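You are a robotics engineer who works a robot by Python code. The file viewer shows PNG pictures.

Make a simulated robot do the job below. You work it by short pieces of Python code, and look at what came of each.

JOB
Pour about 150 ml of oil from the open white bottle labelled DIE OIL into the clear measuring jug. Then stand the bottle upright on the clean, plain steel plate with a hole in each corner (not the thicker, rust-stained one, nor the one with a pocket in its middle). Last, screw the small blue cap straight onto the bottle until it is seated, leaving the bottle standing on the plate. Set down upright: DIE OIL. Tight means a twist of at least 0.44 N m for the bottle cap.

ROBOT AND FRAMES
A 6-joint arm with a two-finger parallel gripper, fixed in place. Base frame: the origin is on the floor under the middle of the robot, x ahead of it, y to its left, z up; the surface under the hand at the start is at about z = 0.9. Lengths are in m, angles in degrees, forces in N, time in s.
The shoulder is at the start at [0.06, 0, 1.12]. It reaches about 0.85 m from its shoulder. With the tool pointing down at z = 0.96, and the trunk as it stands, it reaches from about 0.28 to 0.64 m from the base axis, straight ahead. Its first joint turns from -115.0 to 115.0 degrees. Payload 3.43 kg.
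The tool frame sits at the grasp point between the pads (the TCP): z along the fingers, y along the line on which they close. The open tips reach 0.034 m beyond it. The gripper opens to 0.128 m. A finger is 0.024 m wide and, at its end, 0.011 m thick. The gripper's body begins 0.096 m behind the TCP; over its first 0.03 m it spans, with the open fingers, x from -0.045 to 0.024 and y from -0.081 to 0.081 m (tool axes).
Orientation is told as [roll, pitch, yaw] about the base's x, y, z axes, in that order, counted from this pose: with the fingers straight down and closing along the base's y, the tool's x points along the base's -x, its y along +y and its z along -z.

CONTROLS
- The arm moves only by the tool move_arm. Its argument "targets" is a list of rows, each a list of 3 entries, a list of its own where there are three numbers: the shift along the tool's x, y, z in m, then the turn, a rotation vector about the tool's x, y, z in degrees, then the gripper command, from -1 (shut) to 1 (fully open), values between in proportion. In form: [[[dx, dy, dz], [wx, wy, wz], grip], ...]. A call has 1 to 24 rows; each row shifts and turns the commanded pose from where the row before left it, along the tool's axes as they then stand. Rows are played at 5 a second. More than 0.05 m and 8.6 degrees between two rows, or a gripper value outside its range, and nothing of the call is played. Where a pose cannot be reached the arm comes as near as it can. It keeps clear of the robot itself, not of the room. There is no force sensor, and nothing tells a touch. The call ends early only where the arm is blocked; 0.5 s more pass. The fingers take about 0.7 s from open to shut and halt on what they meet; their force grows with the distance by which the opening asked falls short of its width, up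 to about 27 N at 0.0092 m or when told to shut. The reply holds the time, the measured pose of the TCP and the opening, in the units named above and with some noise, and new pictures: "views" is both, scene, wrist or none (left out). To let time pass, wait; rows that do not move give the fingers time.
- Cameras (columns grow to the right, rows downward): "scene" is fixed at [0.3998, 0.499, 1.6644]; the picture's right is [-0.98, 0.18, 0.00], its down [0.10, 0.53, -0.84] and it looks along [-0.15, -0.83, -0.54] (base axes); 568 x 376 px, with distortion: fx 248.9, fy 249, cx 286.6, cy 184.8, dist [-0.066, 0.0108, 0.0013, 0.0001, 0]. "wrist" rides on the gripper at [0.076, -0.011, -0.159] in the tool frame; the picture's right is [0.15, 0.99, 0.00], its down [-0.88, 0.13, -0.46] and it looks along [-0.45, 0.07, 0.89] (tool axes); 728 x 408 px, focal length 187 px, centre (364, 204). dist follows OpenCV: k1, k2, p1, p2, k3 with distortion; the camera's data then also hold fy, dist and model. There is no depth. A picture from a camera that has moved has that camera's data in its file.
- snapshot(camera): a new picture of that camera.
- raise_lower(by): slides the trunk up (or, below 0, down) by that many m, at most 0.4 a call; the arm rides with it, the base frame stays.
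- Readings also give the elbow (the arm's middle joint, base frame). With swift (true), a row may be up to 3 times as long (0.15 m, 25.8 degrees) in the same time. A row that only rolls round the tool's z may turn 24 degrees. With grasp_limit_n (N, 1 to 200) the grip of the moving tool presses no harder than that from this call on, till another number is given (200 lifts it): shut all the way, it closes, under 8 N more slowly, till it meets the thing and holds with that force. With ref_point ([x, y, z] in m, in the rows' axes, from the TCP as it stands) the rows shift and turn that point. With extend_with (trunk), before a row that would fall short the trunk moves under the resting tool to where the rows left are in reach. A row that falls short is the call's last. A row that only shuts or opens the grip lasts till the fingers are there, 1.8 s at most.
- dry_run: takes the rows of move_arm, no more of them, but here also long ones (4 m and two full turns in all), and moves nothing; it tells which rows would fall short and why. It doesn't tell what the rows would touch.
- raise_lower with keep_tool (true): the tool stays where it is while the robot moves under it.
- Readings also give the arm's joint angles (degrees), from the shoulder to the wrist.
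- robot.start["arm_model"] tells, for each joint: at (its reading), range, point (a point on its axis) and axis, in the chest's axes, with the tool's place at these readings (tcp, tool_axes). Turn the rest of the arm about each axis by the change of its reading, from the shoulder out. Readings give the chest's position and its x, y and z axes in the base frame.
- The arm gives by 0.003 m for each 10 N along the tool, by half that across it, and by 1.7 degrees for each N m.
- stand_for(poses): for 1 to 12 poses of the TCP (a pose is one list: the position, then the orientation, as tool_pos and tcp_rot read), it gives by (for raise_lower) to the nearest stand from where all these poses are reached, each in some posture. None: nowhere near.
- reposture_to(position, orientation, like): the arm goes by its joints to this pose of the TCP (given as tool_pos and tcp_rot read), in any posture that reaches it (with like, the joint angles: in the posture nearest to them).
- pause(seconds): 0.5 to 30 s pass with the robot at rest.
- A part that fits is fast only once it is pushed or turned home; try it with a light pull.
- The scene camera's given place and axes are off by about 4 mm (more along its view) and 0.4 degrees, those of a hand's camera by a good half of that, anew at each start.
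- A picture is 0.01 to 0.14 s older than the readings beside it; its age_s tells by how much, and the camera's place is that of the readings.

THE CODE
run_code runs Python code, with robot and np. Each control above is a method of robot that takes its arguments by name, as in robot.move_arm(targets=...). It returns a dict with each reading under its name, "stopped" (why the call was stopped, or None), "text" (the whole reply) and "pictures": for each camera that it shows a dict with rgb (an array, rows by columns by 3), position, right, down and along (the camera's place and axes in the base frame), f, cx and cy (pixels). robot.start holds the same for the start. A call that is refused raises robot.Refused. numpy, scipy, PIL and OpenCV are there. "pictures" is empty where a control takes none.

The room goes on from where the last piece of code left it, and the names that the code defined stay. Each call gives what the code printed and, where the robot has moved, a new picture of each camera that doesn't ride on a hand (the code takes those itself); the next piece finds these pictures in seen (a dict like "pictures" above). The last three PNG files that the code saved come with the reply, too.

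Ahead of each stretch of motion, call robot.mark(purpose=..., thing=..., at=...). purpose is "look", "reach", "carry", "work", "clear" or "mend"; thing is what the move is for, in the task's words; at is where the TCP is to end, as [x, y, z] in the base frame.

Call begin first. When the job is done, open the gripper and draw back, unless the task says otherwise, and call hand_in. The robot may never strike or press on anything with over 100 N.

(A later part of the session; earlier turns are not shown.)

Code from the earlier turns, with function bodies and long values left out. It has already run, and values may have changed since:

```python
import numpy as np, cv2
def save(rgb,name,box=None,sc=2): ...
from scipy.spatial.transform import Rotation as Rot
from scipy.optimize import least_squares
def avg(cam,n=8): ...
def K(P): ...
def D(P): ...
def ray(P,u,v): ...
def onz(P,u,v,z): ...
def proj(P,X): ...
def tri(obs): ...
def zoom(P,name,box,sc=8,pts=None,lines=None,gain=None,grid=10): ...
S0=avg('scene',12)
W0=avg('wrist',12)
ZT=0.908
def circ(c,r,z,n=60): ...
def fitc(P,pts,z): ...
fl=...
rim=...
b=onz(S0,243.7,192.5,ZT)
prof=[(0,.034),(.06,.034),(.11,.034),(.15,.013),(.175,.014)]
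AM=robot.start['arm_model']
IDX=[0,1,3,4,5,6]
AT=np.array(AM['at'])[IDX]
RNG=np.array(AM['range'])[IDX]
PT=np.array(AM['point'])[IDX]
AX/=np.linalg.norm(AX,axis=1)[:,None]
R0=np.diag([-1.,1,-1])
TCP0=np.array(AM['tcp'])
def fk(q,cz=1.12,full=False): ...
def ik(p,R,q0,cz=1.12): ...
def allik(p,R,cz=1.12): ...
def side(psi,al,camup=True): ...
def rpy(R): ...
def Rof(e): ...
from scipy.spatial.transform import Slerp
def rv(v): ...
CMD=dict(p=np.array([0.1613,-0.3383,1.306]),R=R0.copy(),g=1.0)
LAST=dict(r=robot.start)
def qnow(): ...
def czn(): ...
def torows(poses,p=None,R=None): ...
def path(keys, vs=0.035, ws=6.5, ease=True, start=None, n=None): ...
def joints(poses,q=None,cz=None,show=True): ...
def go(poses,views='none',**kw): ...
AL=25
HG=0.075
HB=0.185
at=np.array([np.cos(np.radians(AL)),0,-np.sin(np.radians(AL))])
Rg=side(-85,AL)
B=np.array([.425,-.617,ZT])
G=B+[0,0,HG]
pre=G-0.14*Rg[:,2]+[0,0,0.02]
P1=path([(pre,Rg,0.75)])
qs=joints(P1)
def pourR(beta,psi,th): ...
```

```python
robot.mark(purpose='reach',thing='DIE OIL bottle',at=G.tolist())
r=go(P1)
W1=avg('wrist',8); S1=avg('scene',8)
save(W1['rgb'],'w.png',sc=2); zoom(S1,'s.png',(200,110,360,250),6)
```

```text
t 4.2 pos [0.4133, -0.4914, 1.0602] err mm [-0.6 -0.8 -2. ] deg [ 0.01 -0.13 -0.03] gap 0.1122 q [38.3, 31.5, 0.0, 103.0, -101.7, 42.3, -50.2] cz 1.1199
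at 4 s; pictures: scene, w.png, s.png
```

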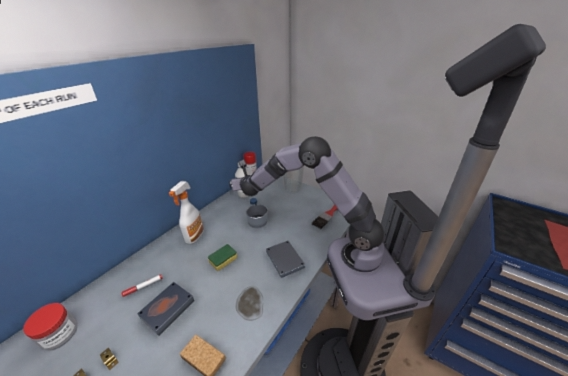

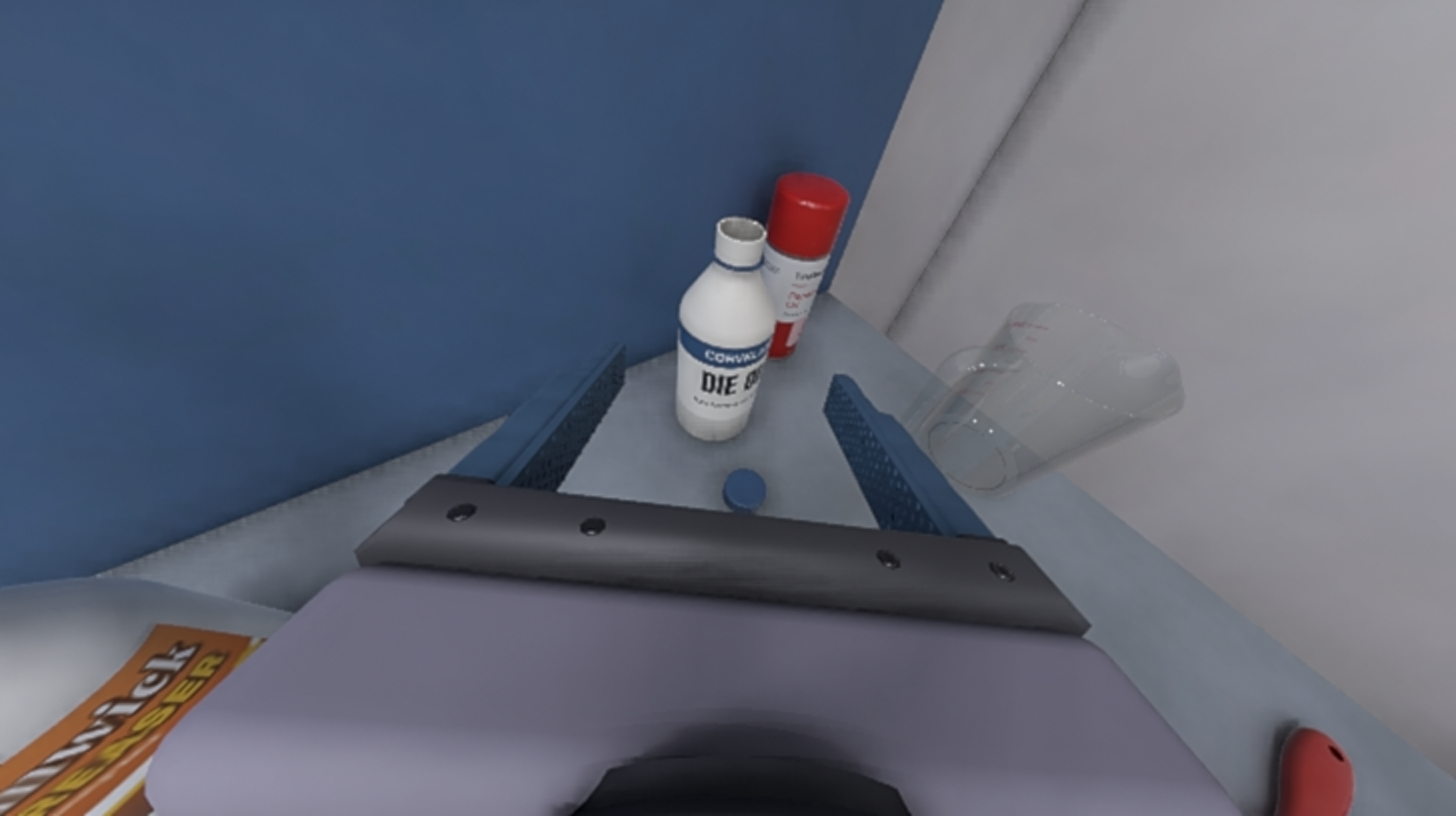

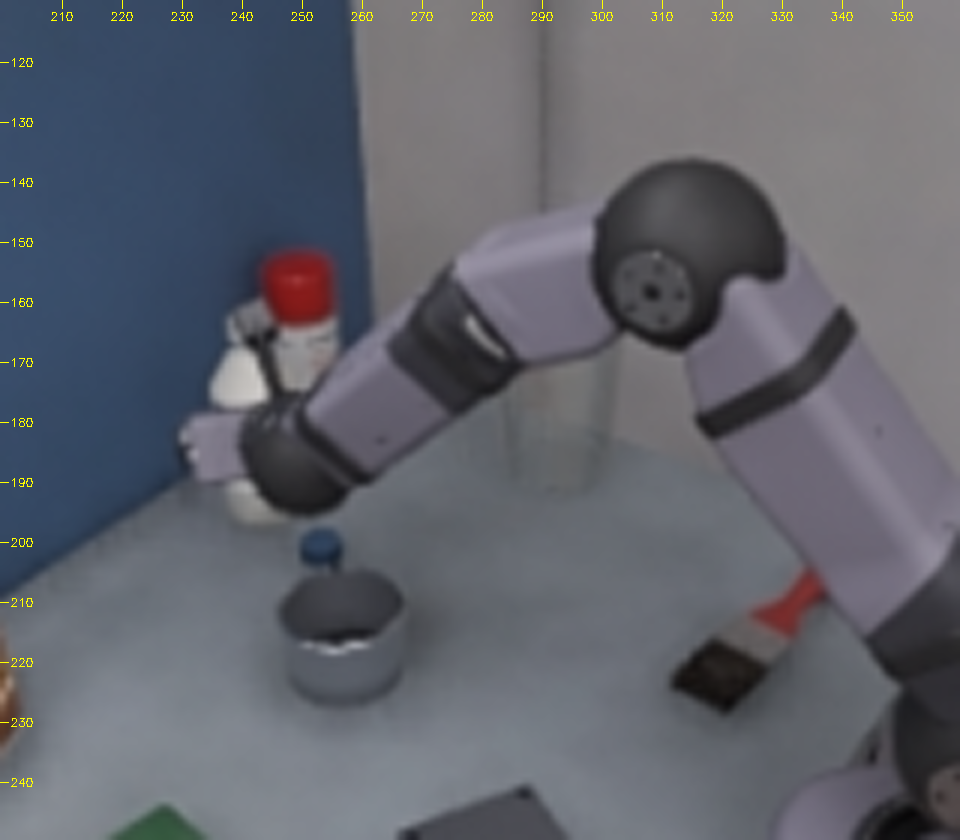

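```python
zoom(W1,'a.png',(325,100,405,230),9)
zoom(W1,'b.png',(440,140,605,255),8,gain=1)
zoom(W1,'c.png',(350,225,395,265),18)
```

```text
at 4 s; pictures: a.png, b.png, c.png
```

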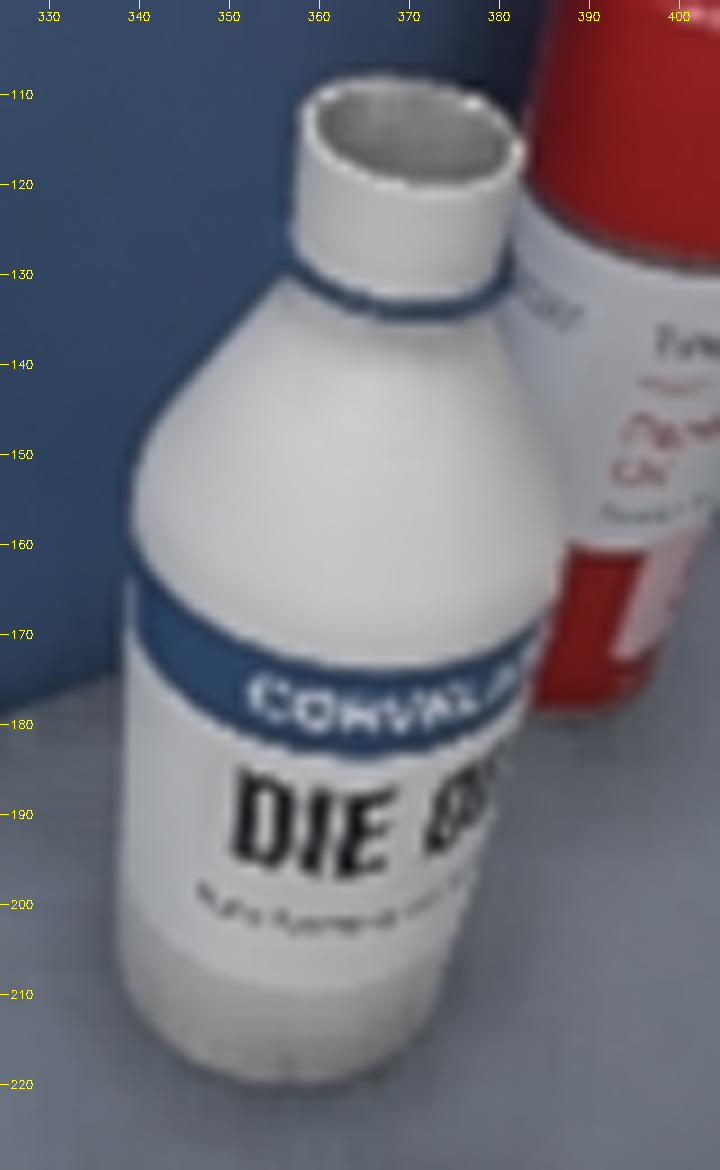

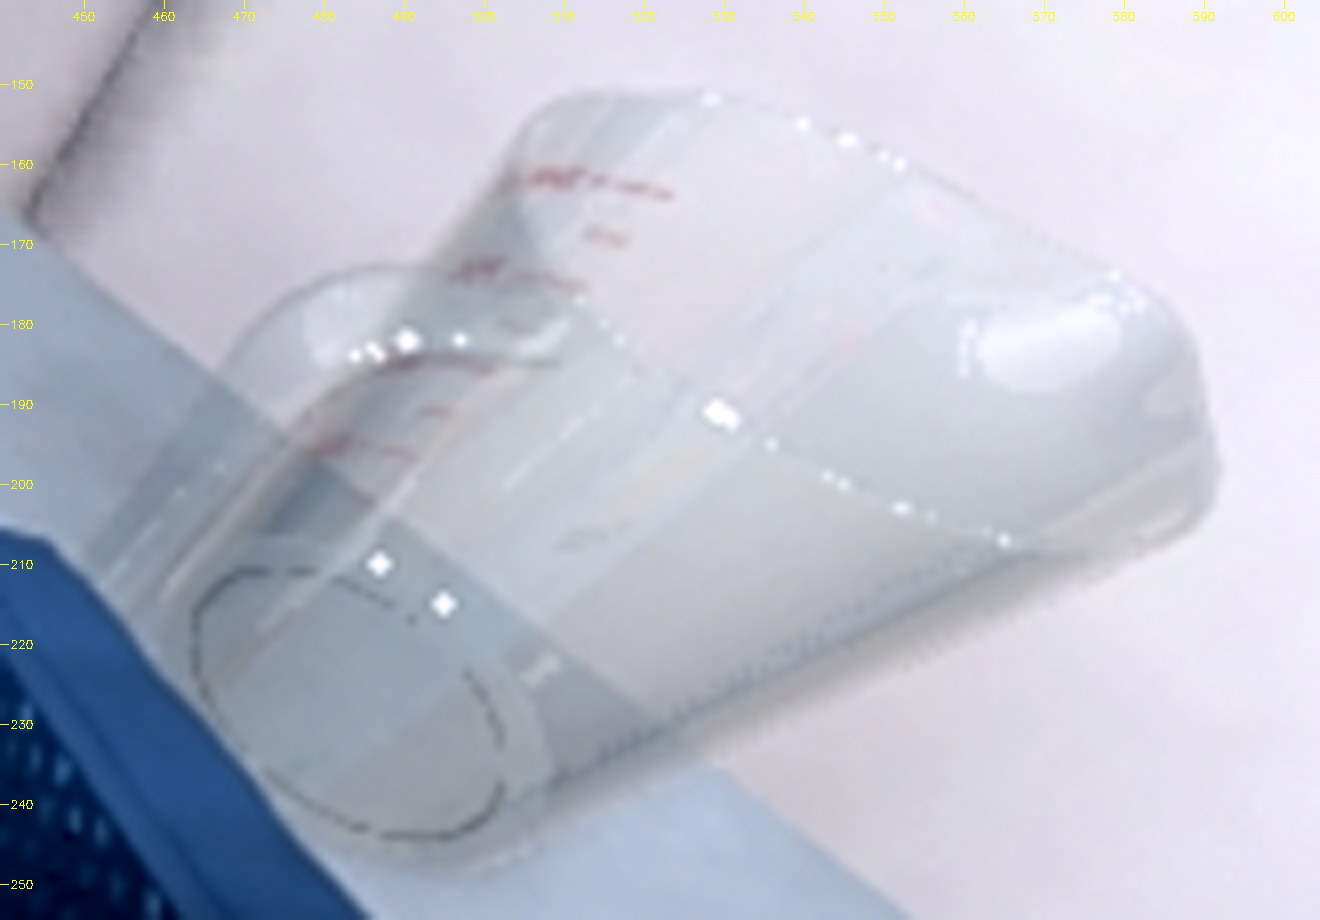

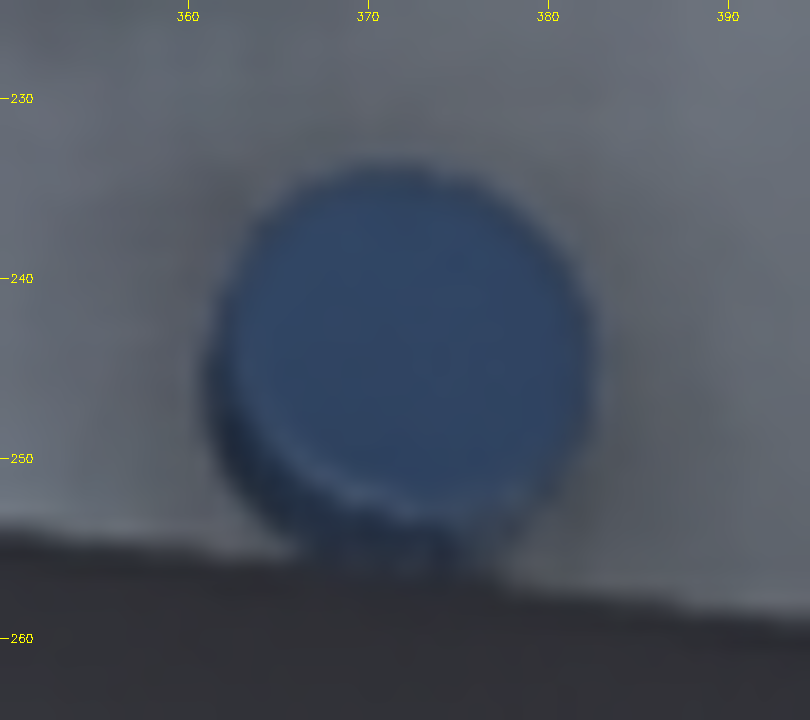

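```python
def cres(P,pts,c,r,z):
    C=proj(P,circ(c,r,z,720)); pts=np.array(pts,float)
    out=[]
    cen=C.mean(0)
    for p in pts:
        d=np.linalg.norm(C-p,axis=1); i=d.argmin(); j=(i+1)%719; t=C[j]-C[i]; t/=np.linalg.norm(t)+1e-12
        out.append((p-C[i])@np.array([t[1],-t[0]]))
    return np.array(out)
def fit3(obs,x0):
    r=least_squares(lambda p:np.concatenate([cres(P,pts,p[:2],p[3],p[2]) for P,pts in obs]),x0,x_scale=.001,diff_step=1e-4); return r.x.round(4),np.abs(r.fun).max().round(2)
fl1=[(463.7,220),(464.5,214.5),(468,211.7),(473,210.8),(486,213.8),(499,224.5),(502,231),(501.8,239),(497.5,243),(492,244),(484,242.5),(476,238.3)]
rim1=[(528.5,152),(540,155),(545.5,157),(552,160),(579,174),(565,207),(552,203),(544,199.5),(536,195),(529.5,191),(517,182),(512,177)]
print('floor',fit3([(W0,fl),(W1,fl1)],[.16,-.615,.912,.04]))
print('rim',fit3([(W0,rim),(W1,rim1)],[.16,-.615,1.05,.057]))
print('cap',tri([(W0,298,202),(W1,372.3,243.5),(S0,253,199.7)]))
print('corner',tri([(W0,186,161),(W1,414.5,146),(S0,262.3,169)]))
mouth=[(358.3,112.5),(361,109.3),(366,108),(372,108.5),(377,110.3),(381,113),(382.8,116.5),(380,119.5),(373,120.7),(366,119.3),(361,116.5)]
base=[(338,208),(341,213.5),(346,217.5),(351,219.5),(357,220.2),(363,219),(369,215),(373,210)]
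print('mouth tri',tri([(W1,370.5,114.3),(S0,240.5,162.9)]))
for z in (.9,.905,.91): print(z,fitc(W1,base,z))
for z in (1.08,1.085,1.09,1.095,1.1): print(z,fitc(W1,mouth,z))
for u,v in [(338,174.5),(250,208),(150,245),(60,284)]: print(onz(W1,u,v,.907))
```

```text
floor (array([ 0.1625, -0.619 ,  0.9034,  0.04  ]), np.float64(0.56))
rim (array([ 0.1611, -0.62  ,  1.046 ,  0.0591]), np.float64(2.94))
cap (array([ 0.38346084, -0.52171915,  0.92460002]), [array([0.1, 0. ]), array([ 1.6, -0.3]), array([-0.4,  0.2])])
corner (array([ 0.30155537, -0.85647588,  0.90732064]), [array([ 0.7, -0.4]), array([ 0.2, -1.3]), array([-0.1,  0.3])])
mouth tri (array([ 0.42692136, -0.65125638,  1.06862122]), [array([ 1.3, -1.1]), array([-0.3,  0.4])])
0.9 (array([ 0.4274, -0.6104,  0.0362]), np.float64(0.001))
0.905 (array([ 0.4272, -0.6066,  0.0356]), np.float64(0.001))
0.91 (array([ 0.427 , -0.6027,  0.035 ]), np.float64(0.001))
1.08 (array([ 0.4272, -0.6246,  0.0161]), np.float64(0.0003))
1.085 (array([ 0.4267, -0.6143,  0.0155]), np.float64(0.0003))
1.09 (array([ 0.4263, -0.6041,  0.0148]), np.float64(0.0003))
1.095 (array([ 0.4258, -0.5938,  0.0141]), np.float64(0.0003))
1.1 (array([ 0.4253, -0.5835,  0.0134]), np.float64(0.0003))
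[ 0.47982685 -0.67912002  0.907     ]
[ 0.60966692 -0.5515864   0.907     ]
[ 0.70811282 -0.45757862  0.907     ]
[ 0.76414669 -0.39200845  0.907     ]
at 4 s; pictures: none, as the robot has not moved
```

```python
rim1b=[p for p in rim1 if p!=(579,174)]
print('rim',fit3([(W0,rim),(W1,rim1b)],[.16,-.615,1.05,.057]))
ZT=0.901
B=np.array([.4270,-.6105,ZT])
prof=[(0,.034),(.004,.0365),(.03,.0368),(.06,.0368),(.09,.0368),(.115,.0368),(.124,.0355),(.131,.032),(.16,.0155),(.165,.0153),(.186,.0153)]
zoom(W1,'a.png',(325,100,405,230),9,lines=[proj(W1,circ(B,r,ZT+h)) for h,r in prof])
J=np.array([.162,-.619])
zoom(W1,'b.png',(440,140,605,255),8,gain=1,lines=[proj(W1,circ(J,.04,.9034)),proj(W1,circ(J,.0585,1.047))])
print('handle corner',tri([(W0,251,168),(W1,473,184)]),tri([(W0,248,160),(W1,488,178)]))
print('spout',tri([(W0,215,89),(W1,591,202)]))
for a,b in [((211.5,130),(499,173)),((221.5,130.5),(490,184)),((229.5,129),(480.5,195))]: print(tri([(W0,*a),(W1,*b)]))
# marks on the wall
def oncone(P,u,v,far=True):
    d=ray(P,u,v); t=np.linspace(.05,1,9500); X=P['position']+t[:,None]*d
    f=np.linalg.norm(X[:,:2]-J,axis=1)-(.0415+(X[:,2]-.9034)*(.0585-.0415)/.1436)
    i=np.where(np.diff(np.sign(f)))[0]
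    return [X[k].round(4) for k in i]
for p in [(523,163.5),(517,169.5),(512,175.3),(506,180.5),(501,186),(495.5,191.2),(491,196.5)]: print(p,oncone(W1,*p))
for p in [(209.5,120),(213.7,120),(218.5,120),(227.3,120),(235.5,120)]: print(p,oncone(W0,*p))
```

```text
rim (array([ 0.1616, -0.6209,  1.0451,  0.0587]), np.float64(0.55))
handle corner (array([ 0.25486236, -0.60515047,  1.01675027]), [array([ 0.2, -0.1]), array([-0. , -0.3])]) (array([ 0.23516693, -0.60906802,  1.02557143]), [array([-1.6,  0.7]), array([0.6, 2.4])])
spout (array([ 0.08959115, -0.61776874,  1.0408101 ]), [array([12.1, -1.1]), array([ -1.7, -13.5])])
(array([ 0.17770122, -0.68513996,  0.99927758]), [array([ 4.2, -1.3]), array([-0.7, -4.7])])
(array([ 0.18046148, -0.67896695,  0.97516718]), [array([ 4. , -1.2]), array([-0.7, -4.6])])
(array([ 0.17988372, -0.67841364,  0.94398481]), [array([ 4.2, -1.1]), array([-0.7, -4.7])])
(523, 163.5) [array([ 0.2204, -0.6009,  1.0687]), array([ 0.1555, -0.6745,  1.0252])]
(517, 169.5) [array([ 0.2193, -0.6019,  1.0577]), array([ 0.1565, -0.6731,  1.0124])]
(512, 175.3) [array([ 0.2181, -0.602 ,  1.0472]), array([ 0.1564, -0.6716,  0.9997])]
(506, 180.5) [array([ 0.2171, -0.604 ,  1.0353]), array([ 0.1586, -0.6702,  0.9869])]
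(501, 186) [array([ 0.2158, -0.6045,  1.0235]), array([ 0.1589, -0.6687,  0.9733])]
(495.5, 191.2) [array([ 0.2146, -0.6061,  1.0104]), array([ 0.1605, -0.667 ,  0.9595])]
(491, 196.5) [array([ 0.2131, -0.6062,  0.9977]), array([ 0.1603, -0.6654,  0.945 ])]
(209.5, 120) [array([ 0.1292, -0.5505,  1.1943]), array([ 0.1561, -0.6748,  1.0268])]
(213.7, 120) [array([ 0.1298, -0.5514,  1.1854]), array([ 0.1564, -0.6735,  1.0162])]
(218.5, 120) [array([ 0.1305, -0.5525,  1.1745]), array([ 0.1569, -0.6721,  1.0033])]
(227.3, 120) [array([ 0.1319, -0.5547,  1.1522]), array([ 0.1577, -0.6691,  0.9778])]
(235.5, 120) [array([ 0.1335, -0.5571,  1.1281]), array([ 0.1586, -0.666 ,  0.9514])]
at 4 s; pictures: a.png, b.png
```

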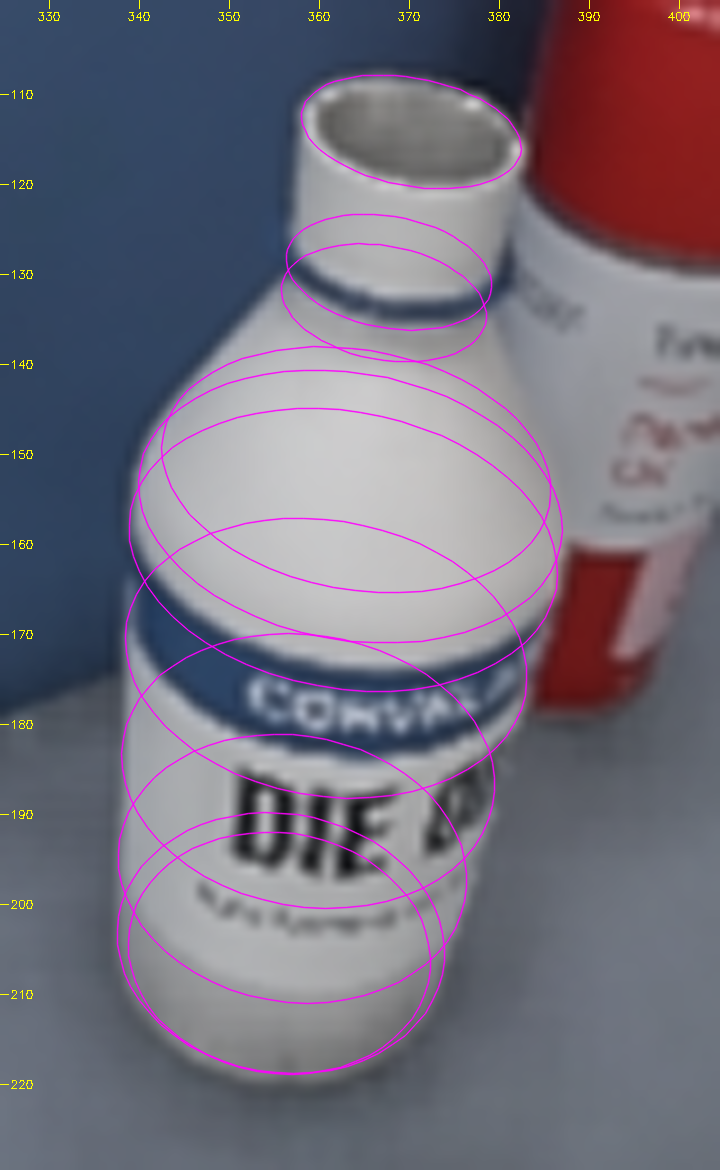

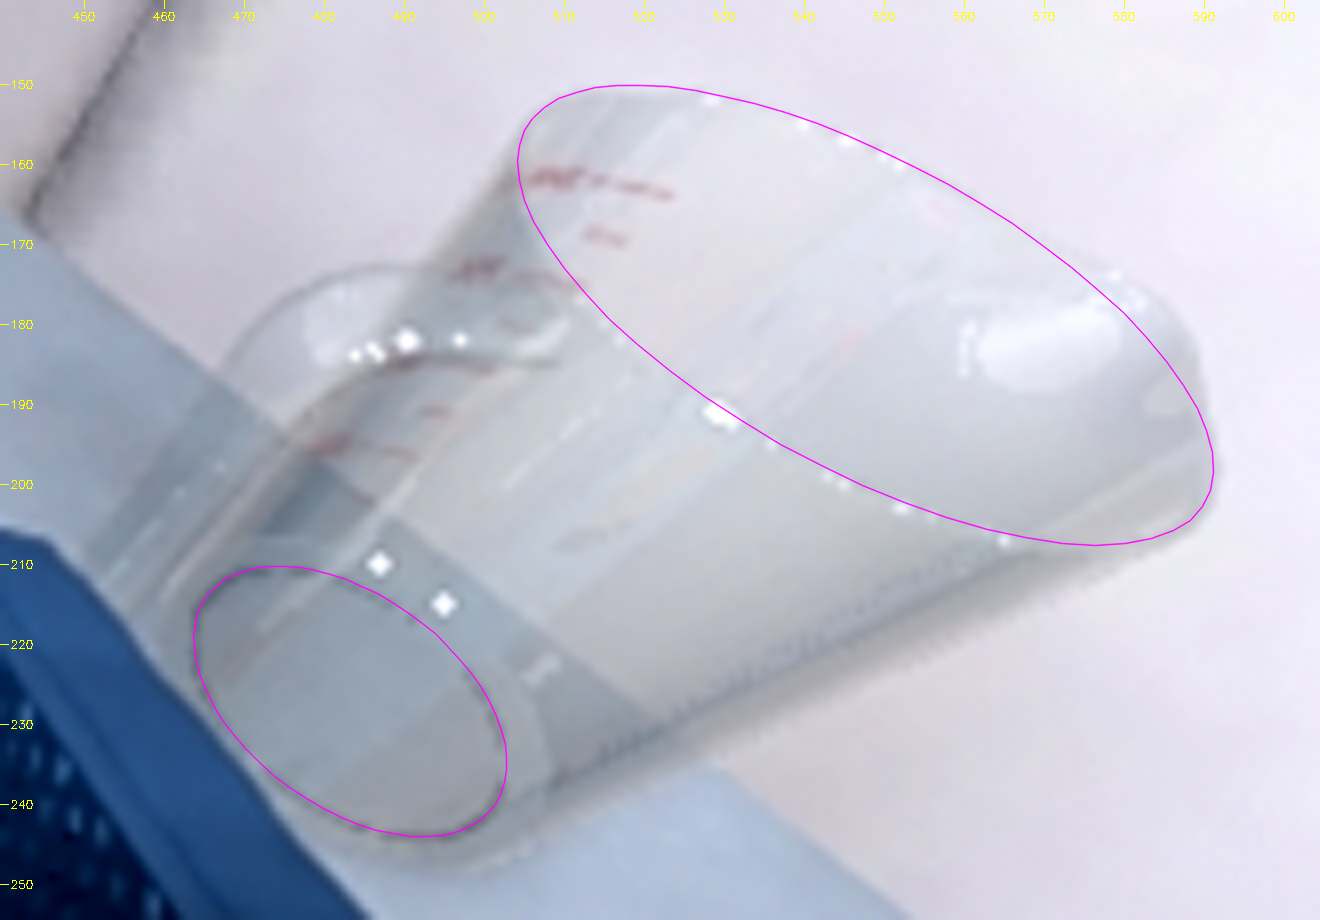

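```python
B=np.array([.4272,-.6095,ZT]); HG=0.073; G=B+[0,0,HG+0.0015]
robot.mark(purpose='reach',thing='DIE OIL bottle',at=G.tolist())
P2=path([(G-0.06*Rg[:,2]+[0,0,.003],Rg,0.62),(G,Rg,0.58)],vs=0.025)
joints(P2)
r=go(P2)
W2=avg('wrist',6)
zoom(W2,'a.png',(250,0,500,280),4,lines=[proj(W2,circ(B,r_,ZT+h)) for h,r_ in prof],grid=20)
```

```text
[ 0.415 -0.498  1.053] [  39.   33.  102. -103.   42.  -50.] 
[ 0.417 -0.514  1.037] [  40.   37.   99. -105.   41.  -48.] 
[ 0.42  -0.531  1.022] [  42.   41.   95. -106.   40.  -47.] 
[ 0.422 -0.548  1.009] [  43.   44.   91. -107.   39.  -47.] 
[ 0.424 -0.567  0.997] [  45.   48.   87. -108.   38.  -48.] 
[ 0.425 -0.587  0.986] [  46.   52.   82. -108.   37.  -50.] 
[ 0.427 -0.602  0.979] [  47.   55.   77. -107.   35.  -52.] 
[ 0.427 -0.61   0.976] [  48.   56.   75. -106.   35.  -53.] 
t 6.4 pos [0.4259, -0.6085, 0.9744] err mm [-1.3  1.  -1.1] deg [ 0.02 -0.25 -0.06] gap 0.102 q [47.8, 56.2, 0.0, 75.3, -106.5, 34.8, -52.0] cz 1.1199
at 6 s; pictures: scene, a.png
```

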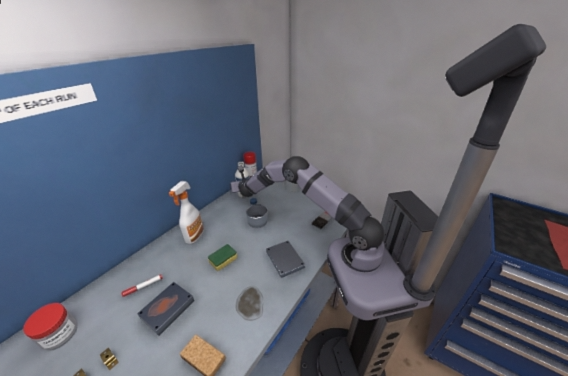

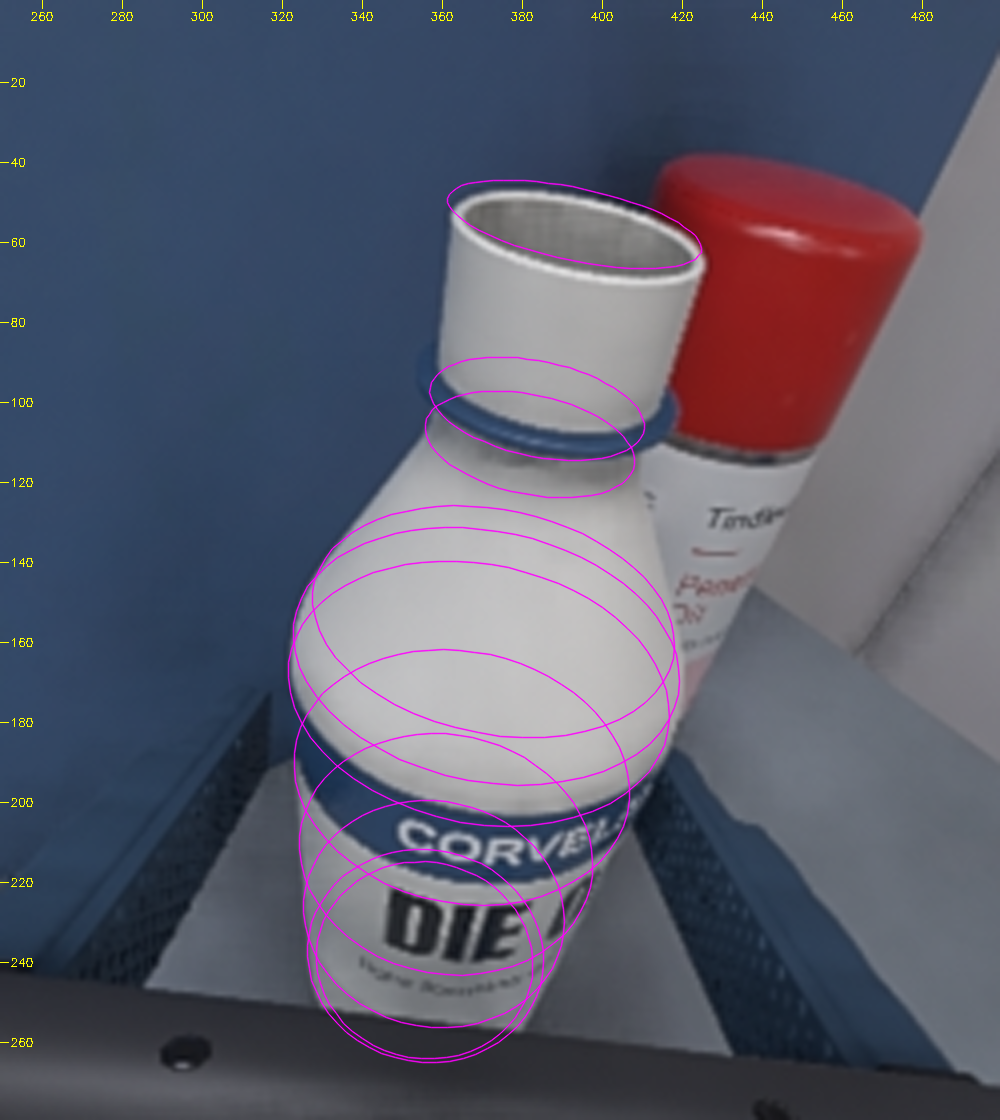

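```python
r=go([(CMD['p'],CMD['R'],-1.0)])
W3=avg('wrist',6)
zoom(W3,'a.png',(345,35,440,125),10)
zoom(W2,'b.png',(345,35,440,125),10)
save(W3['rgb'],'w.png',sc=2)
```

```text
t 7.5 pos [0.4259, -0.6085, 0.9749] err mm [-1.3  1.  -0.6] deg [-0.08 -0.26 -0.06] gap 0.0713 q [47.8, 56.1, 0.0, 75.4, -106.5, 34.8, -52.1] cz 1.1199
at 8 s; pictures: scene, a.png, b.png, w.png
```

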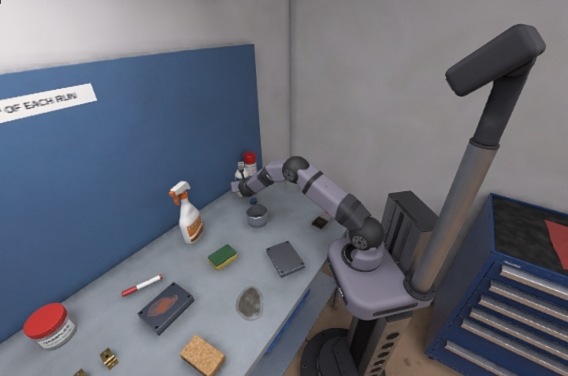

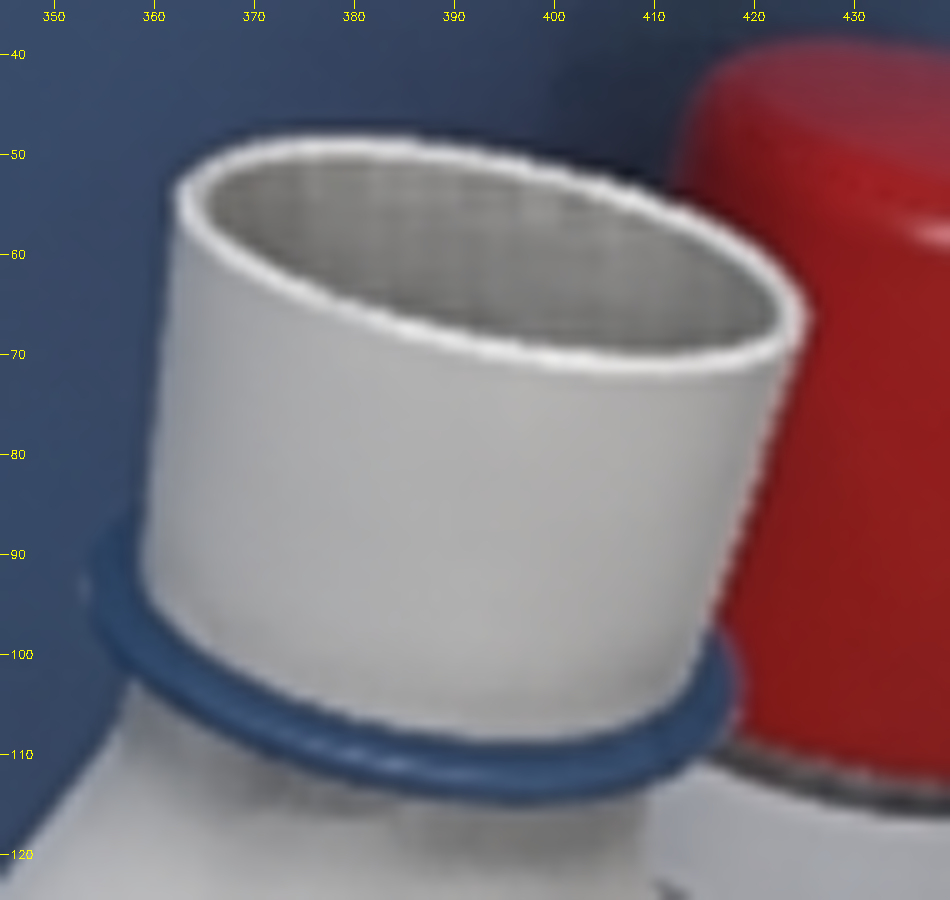

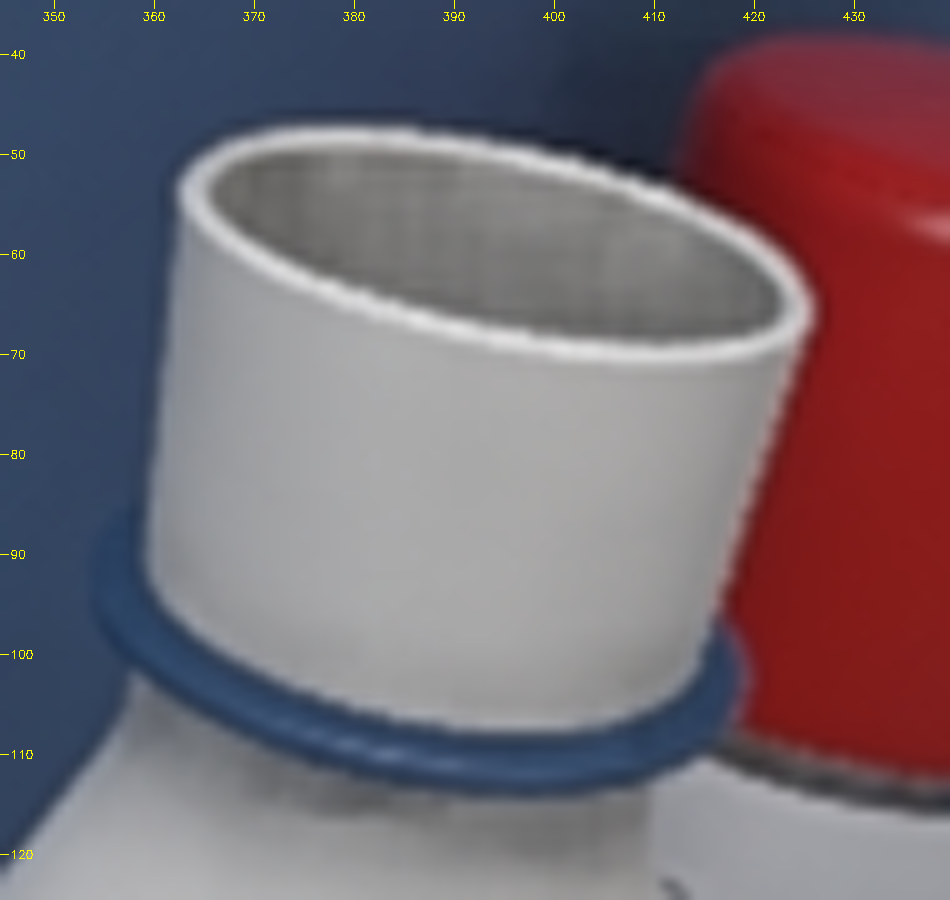

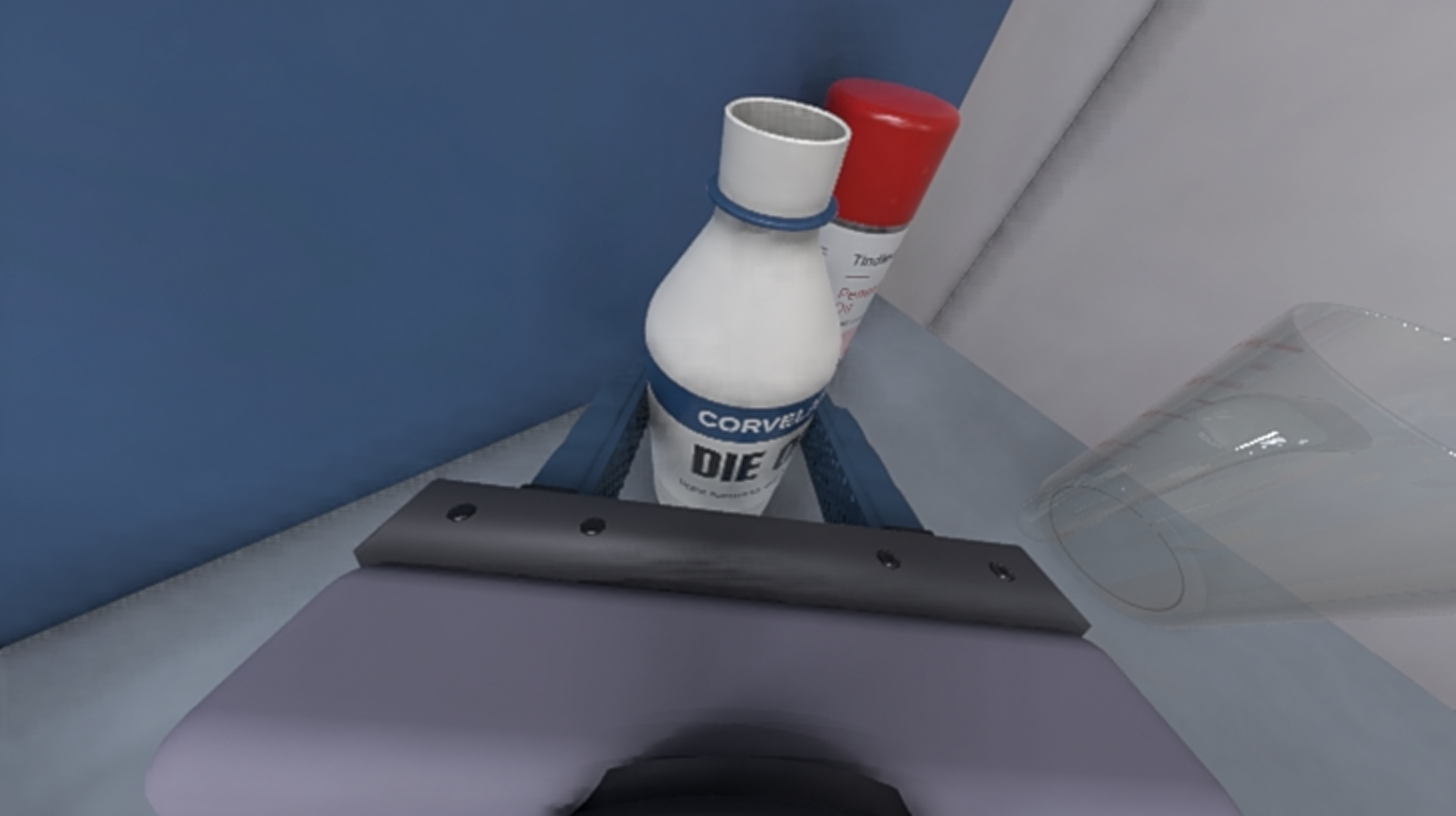

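```python
mouth2=[(362.5,53.5),(365,50),(371,47.8),(380,47),(390,47.8),(400,49.8),(410,53),(419,57.5),(424.5,62),(426,66),(423,69.5),(412,71.2),(400,70.6),(388,68.2),(377,64.8),(368,60.5)]
mouth3=[(u-.4,v+.85) for u,v in mouth2]
mf=fit3([(W1,mouth),(W2,mouth2)],[.427,-.61,1.087,.015]); print(mf)
m3=fitc(W3,mouth3,mf[0][2]); print(m3)
rG=LAST['r']; pG=np.array(rG['tool_pos']); RG=Rof(rG['tcp_rot'])
MT=RG.T@(np.array([m3[0][0],m3[0][1],mf[0][2]])-pG); at=RG.T@np.array([0,0,1.]); print('mouth in tool',MT,at)
HB=mf[0][2]-ZT
# retained volume against tilt
hp=np.array([.002,.005,.115,.124,.131,.160,HB]); rp=np.array([.033,.0358,.0358,.0345,.031,.0142,.0138])
hs=np.linspace(hp[0],HB,600); rs=np.interp(hs,hp,rp); dh=hs[1]-hs[0]
def vret(th,head=0):
    t=np.radians(th); zl=HB*np.cos(t)-rp[-1]*np.sin(t)+head
    s=np.clip((zl-hs*np.cos(t))/np.sin(t)/rs,-1,1)
    return (rs**2*(np.arcsin(s)+s*np.sqrt(1-s*s)+np.pi/2)).sum()*dh*1e6
print([(t,round(vret(t))) for t in range(40,102,3)])
```

```text
(array([ 0.4263, -0.6147,  1.0845,  0.0164]), np.float64(0.93))
(array([ 0.4264, -0.6161,  0.0172]), np.float64(0.001))
mouth in tool [ 0.10261862 -0.00032635 -0.03923625] [ 0.90704401 -0.004409   -0.42101273]
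[(40, 569), (43, 568), (46, 567), (49, 565), (52, 562), (55, 556), (58, 548), (61, 538), (64, 525), (67, 508), (70, 485), (73, 454), (76, 409), (79, 354), (82, 295), (85, 236), (88, 178), (91, 123), (94, 74), (97, 35), (100, 14)]
at 8 s; pictures: none, as the robot has not moved
```

```python
def cres(P,pts,c,r,z):
    # smooth residual: back-project onto the circle's plane, scaled to pixels
    out=[]
    for u,v in pts:
        f=lambda a,b:np.linalg.norm(onz(P,a,b,z)[:2]-c)-r
        g=np.hypot(f(u+.3,v)-f(u-.3,v),f(u,v+.3)-f(u,v-.3))/.6; out.append(f(u,v)/g)
    return np.array(out)
def fit3(obs,x0):
    r=least_squares(lambda p:np.concatenate([cres(P,pts,p[:2],p[3],p[2]) for P,pts in obs]),x0,x_scale=.001); return r.x.round(4),np.abs(r.fun).max().round(2)
mf=fit3([(W1,mouth),(W2,mouth2)],[.427,-.61,1.087,.015]); print(mf)
print(fit3([(W0,fl),(W1,fl1)],[.16,-.615,.912,.04]),fit3([(W0,rim),(W1,rim1b)],[.16,-.615,1.05,.057]))
for z in (1.083,1.084,1.085,1.086,1.087): print(z,fitc(W2,mouth2,z),fitc(W1,mouth,z))
CAMp=RG.T@(W3['position']-pG); CAMR=RG.T@np.stack([W3['right'],W3['down'],W3['along']],1); print(CAMp)
def vcam(p,R):
    A=R@CAMR; return dict(position=p+R@CAMp,right=A[:,0],down=A[:,1],along=A[:,2],f=186.8,cx=364.,cy=204.)
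J=np.array([.162,-.620]); ZR=1.046
MT=np.array([0.1102,0,0])[0]*at+0*at
def upright(psi):
    R=side(psi,AL); a=R@at; k=np.cross(a,[0,0,1]); return Rot.from_rotvec(k).as_matrix()@R
def pourR(beta,psi,th):
    b=np.radians(beta); return rv(np.array([-np.sin(b),np.cos(b),0])*th)@upright(psi)
def pourpose(beta,psi,th,back,up):
    b=np.radians(beta); d=np.array([np.cos(b),np.sin(b),0]); R=pourR(beta,psi,th); t=np.radians(th)
    lip=np.array([*J,ZR+up])-back*d; m=lip-0.0155*(d*np.cos(t)-np.array([0,0,np.sin(t)]))
    return m-R@MT,R
for beta,psi in [(-175,-125),(-170,-125),(-160,-115),(-160,-122),(-150,-105),(-150,-112),(-140,-100)]:
    q=qnow(); s=''
    for th in (0,20,40,50,60,70,80,90):
        p,R=pourpose(beta,psi,th,.015+.1*max(0,1-th/70),.03+.06*max(0,1-th/80)); q,e=ik(p,R,q); s+=' %s%s'%(q[3:].round(0).astype(int).tolist(),'!' if e>1 else '')
    p,R=pourpose(beta,psi,84,.015,.03); C=vcam(p,R)
    print(beta,psi,s,'\n   cam',C['position'].round(3),proj(C,[[*J,.91],[*J,.938]]).round(1).tolist())
```

```text
(array([ 0.4263, -0.6148,  1.0845,  0.0164]), np.float64(0.94))
(array([ 0.1625, -0.6189,  0.9034,  0.04  ]), np.float64(0.57)) (array([ 0.1615, -0.6209,  1.0451,  0.0587]), np.float64(0.56))
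1.083 (array([ 0.4262, -0.6217,  0.018 ]), np.float64(0.0012)) (array([ 0.4269, -0.6184,  0.0157]), np.float64(0.0003))
1.084 (array([ 0.4263, -0.6174,  0.0174]), np.float64(0.0011)) (array([ 0.4268, -0.6164,  0.0156]), np.float64(0.0003))
1.085 (array([ 0.4263, -0.6131,  0.0168]), np.float64(0.0011)) (array([ 0.4267, -0.6143,  0.0155]), np.float64(0.0003))
1.086 (array([ 0.4264, -0.6088,  0.0161]), np.float64(0.001)) (array([ 0.4266, -0.6123,  0.0153]), np.float64(0.0003))
1.087 (array([ 0.4264, -0.6045,  0.0155]), np.float64(0.001)) (array([ 0.4265, -0.6102,  0.0152]), np.float64(0.0003))
[ 0.07808524 -0.01204759 -0.15776277]
-175 -125  [-73, 67, -68] [-64, 53, -61] [-53, 37, -58] [-44, 28, -61] [-29, 20, -71] [2, 14, -97] [42, 14, -131] [69, 20, -152] 
   cam [ 0.153 -0.543  1.173] [[536.7, 52.0], [526.9, 49.1]]
-170 -125  [-74, 66, -66] [-62, 53, -62] [-47, 37, -65] [-35, 30, -72] [-15, 24, -86] [12, 22, -108] [37, 24, -128] [56, 29, -141] 
   cam [ 0.149 -0.551  1.18 ] [[520.1, 46.6], [511.8, 44.2]]
-160 -115  [-85, 56, -56] [-72, 41, -57] [-48, 26, -71] [-25, 21, -89] [6, 20, -116] [33, 25, -138] [49, 31, -148] [59, 39, -152] 
   cam [ 0.137 -0.555  1.18 ] [[520.1, 46.6], [511.8, 44.2]]
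-160 -122  [-78, 63, -60] [-63, 49, -62] [-40, 36, -76] [-22, 32, -89] [-1, 31, -105] [20, 34, -122] [35, 39, -131] [47, 46, -137] 
   cam [ 0.141 -0.565  1.188] [[497.9, 39.7], [491.5, 37.9]]
-150 -105  [-99, 48, -45] [-86, 30, -50] [-43, 15, -84] [1, 15, -124] [30, 22, -149] [45, 32, -159] [53, 41, -161] [59, 50, -160] 
   cam [ 0.126 -0.56   1.18 ] [[520.1, 46.6], [511.8, 44.2]]
-150 -112  [-90, 54, -50] [-73, 38, -58] [-37, 26, -86] [-10, 25, -110] [14, 30, -129] [30, 38, -141] [41, 46, -146] [48, 55, -147] 
   cam [ 0.132 -0.569  1.188] [[497.9, 39.7], [491.5, 37.9]]
-140 -100  [-110, 45, -38] [-92, 25, -48] [-21, 14, -113] [15, 21, -146] [32, 31, -158] [40, 43, -161] [46, 53, -161] [50, 64, -158] 
   cam [ 0.122 -0.573  1.186] [[504.1, 41.6], [497.2, 39.6]]
at 8 s; pictures: none, as the robot has not moved
```

```python
MT=RG.T@(np.array([.4265,-.611,1.0857])-pG); HB=1.0857-ZT; print(MT,HB)
BETA,PSI=-163,-120
hd=np.array([np.cos(np.radians(9)),np.sin(np.radians(9))])
jugpts=np.vstack([circ(J,.0415+(z-.9034)*(.0595-.0415)/.1426,z,120) for z in np.linspace(.91,ZR,15)]+[np.array([[*(J+hd*r+np.array([-hd[1],hd[0]])*s),z]]) for r,z in [(.06,1.032),(.07,1.034),(.08,1.033),(.09,1.03),(.1,1.02),(.103,1.0),(.103,.98),(.103,.96),(.103,.94)] for s in(-.01,0,.01)])
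canpts=np.vstack([circ([.377,-.73],.032,z,40) for z in np.linspace(.91,1.08,10)])
oh=np.array([0,.115,.124,.131,.160,.164,.168,.169,HB]); orr=np.array([.037,.037,.036,.0325,.0165,.018,.018,.0157,.0157])
def clear(p,R,pts):
    m=p+R@MT; a=R@at; X=pts-m; h=X@a+HB; rr=np.linalg.norm(X-np.outer(X@a,a),axis=1)
    hh=np.linspace(0,HB,94); r_=np.interp(hh,oh,orr)
    db=np.sqrt((h[:,None]-hh)**2+np.maximum(rr[:,None]-r_,0)**2).min()
    T=(pts-p)@R
    def box(lo,hi): return np.linalg.norm(np.maximum(np.maximum(np.array(lo)-T,T-np.array(hi)),0),axis=1).min()
    return db,min(box([-.012,-.056,-.1],[.012,.056,.034]),box([-.05,-.085,-.25],[.03,.085,-.096]),box([.03,-.04,-.2],[.105,.02,-.14]))
TH=[0,20,35,45,55,62,70,76,82,90,100]
BK=[.175,.105,.062,.040,.025,.020,.018,.018,.018,.018,.018]
UP=[.085,.080,.070,.060,.050,.043,.035,.029,.024,.020,.018]
def pp(th): return pourpose(BETA,PSI,th,np.interp(th,TH,BK),np.interp(th,TH,UP))
for th in TH:
    p,R=pp(th); print(th,p.round(3),np.round(clear(p,R,jugpts),3),np.round(clear(p,R,canpts),3))
keys=[(CMD['p']+[-.003,.002,.025],CMD['R'],-1),(np.array([.385,-.595,1.015]),upright(-100),-1),(*pourpose(BETA,-114,8,.148,.085),-1)]+[(*pp(t),-1) for t in (20,35,45,55,62)]
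P3=path(keys,vs=.02,ws=5)
qq=joints(P3,show=False)
for (p,R,g),q in zip(P3,qq): print(p.round(3),q.round(0),round(np.degrees(np.arccos((R@at)[2])),1),np.round(clear(p,R,jugpts),3),np.round(clear(p,R,canpts),3))
print(robot.dry_run(targets=torows(P3[:24]))['text'])
```

```text
[ 0.10156934 -0.00087082 -0.0443414 ] 0.1847000000000001
0 [ 0.345 -0.562  1.02 ] [0.05  0.036] [0.1   0.077]
20 [ 0.313 -0.572  1.028] [0.019 0.014] [0.099 0.073]
35 [ 0.295 -0.577  1.035] [0.002 0.006] [0.099 0.075]
45 [ 0.286 -0.58   1.04 ] [0.    0.005] [0.099 0.078]
55 [ 0.281 -0.581  1.046] [0.    0.006] [0.099 0.08 ]
62 [ 0.282 -0.581  1.052] [0.    0.009] [0.099 0.08 ]
70 [ 0.284 -0.581  1.059] [0.002 0.015] [0.099 0.08 ]
76 [ 0.285 -0.58   1.065] [0.004 0.021] [0.099 0.079]
82 [ 0.286 -0.58   1.072] [0.005 0.027] [0.099 0.079]
90 [ 0.285 -0.58   1.083] [0.009 0.035] [0.099 0.082]
100 [ 0.28  -0.582  1.1  ] [0.015 0.047] [0.102 0.089]
[ 0.427 -0.609  0.987] [  48.   55.   76. -105.   35.  -54.] 0.3 [0.125 0.098] [0.06  0.049]
[ 0.423 -0.607  1.002] [  48.   53.   76. -102.   35.  -57.] 0.3 [0.122 0.102] [0.06  0.052]
[ 0.414 -0.604  1.008] [ 47.  53.  75. -96.  39. -60.] 0.2 [0.112 0.093] [0.06  0.058]
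[ 0.4   -0.6    1.012] [ 46.  52.  75. -92.  43. -61.] 0.1 [0.098 0.077] [0.061 0.064]
[ 0.385 -0.595  1.015] [ 46.  52.  75. -88.  48. -62.] 0.0 [0.084 0.059] [0.064 0.067]
[ 0.37  -0.586  1.018] [ 46.  50.  77. -85.  49. -60.] 2.4 [0.07  0.043] [0.072 0.07 ]
[ 0.353 -0.574  1.021] [ 46.  48.  79. -82.  51. -58.] 4.7 [0.056 0.029] [0.085 0.074]
[ 0.338 -0.566  1.023] [ 46.  46.  81. -78.  53. -58.] 7.1 [0.045 0.023] [0.097 0.077]
[ 0.328 -0.566  1.025] [ 47.  45.  80. -74.  53. -58.] 10.5 [0.036 0.021] [0.1   0.077]
[ 0.321 -0.568  1.026] [ 48.  44.  80. -70.  51. -59.] 14.8 [0.028 0.018] [0.1   0.075]
[ 0.315 -0.571  1.027] [ 50.  43.  79. -65.  49. -61.] 19.0 [0.021 0.015] [0.099 0.073]
[ 0.309 -0.573  1.029] [ 52.  41.  80. -62.  46. -62.] 23.6 [0.014 0.011] [0.099 0.073]
[ 0.302 -0.575  1.032] [ 54.  39.  82. -58.  42. -63.] 28.4 [0.009 0.009] [0.099 0.074]
[ 0.297 -0.577  1.034] [ 56.  37.  83. -53.  38. -66.] 33.1 [0.004 0.007] [0.099 0.075]
[ 0.292 -0.578  1.036] [ 59.  35.  85. -48.  34. -69.] 37.8 [0.    0.006] [0.099 0.076]
[ 0.288 -0.579  1.038] [ 61.  34.  86. -41.  30. -74.] 42.6 [0.    0.005] [0.099 0.077]
[ 0.285 -0.58   1.041] [ 63.  33.  86. -32.  27. -81.] 47.3 [0.    0.005] [0.099 0.078]
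[ 0.282 -0.581  1.044] [ 65.  32.  87. -21.  25. -89.] 52.1 [0.    0.005] [0.099 0.079]
[ 0.281 -0.581  1.048] [ 68.  31.  87. -10.  24. -99.] 56.8 [0.    0.006] [0.099 0.08 ]
[ 0.282 -0.581  1.051] [  69.   31.   87.   -1.   24. -106.] 60.3 [0.    0.008] [0.099 0.08 ]
[ 0.282 -0.581  1.052] [  70.   31.   87.    4.   24. -109.] 62.0 [0.    0.009] [0.099 0.08 ]
every row is in reach
at 8 s; pictures: scene
```

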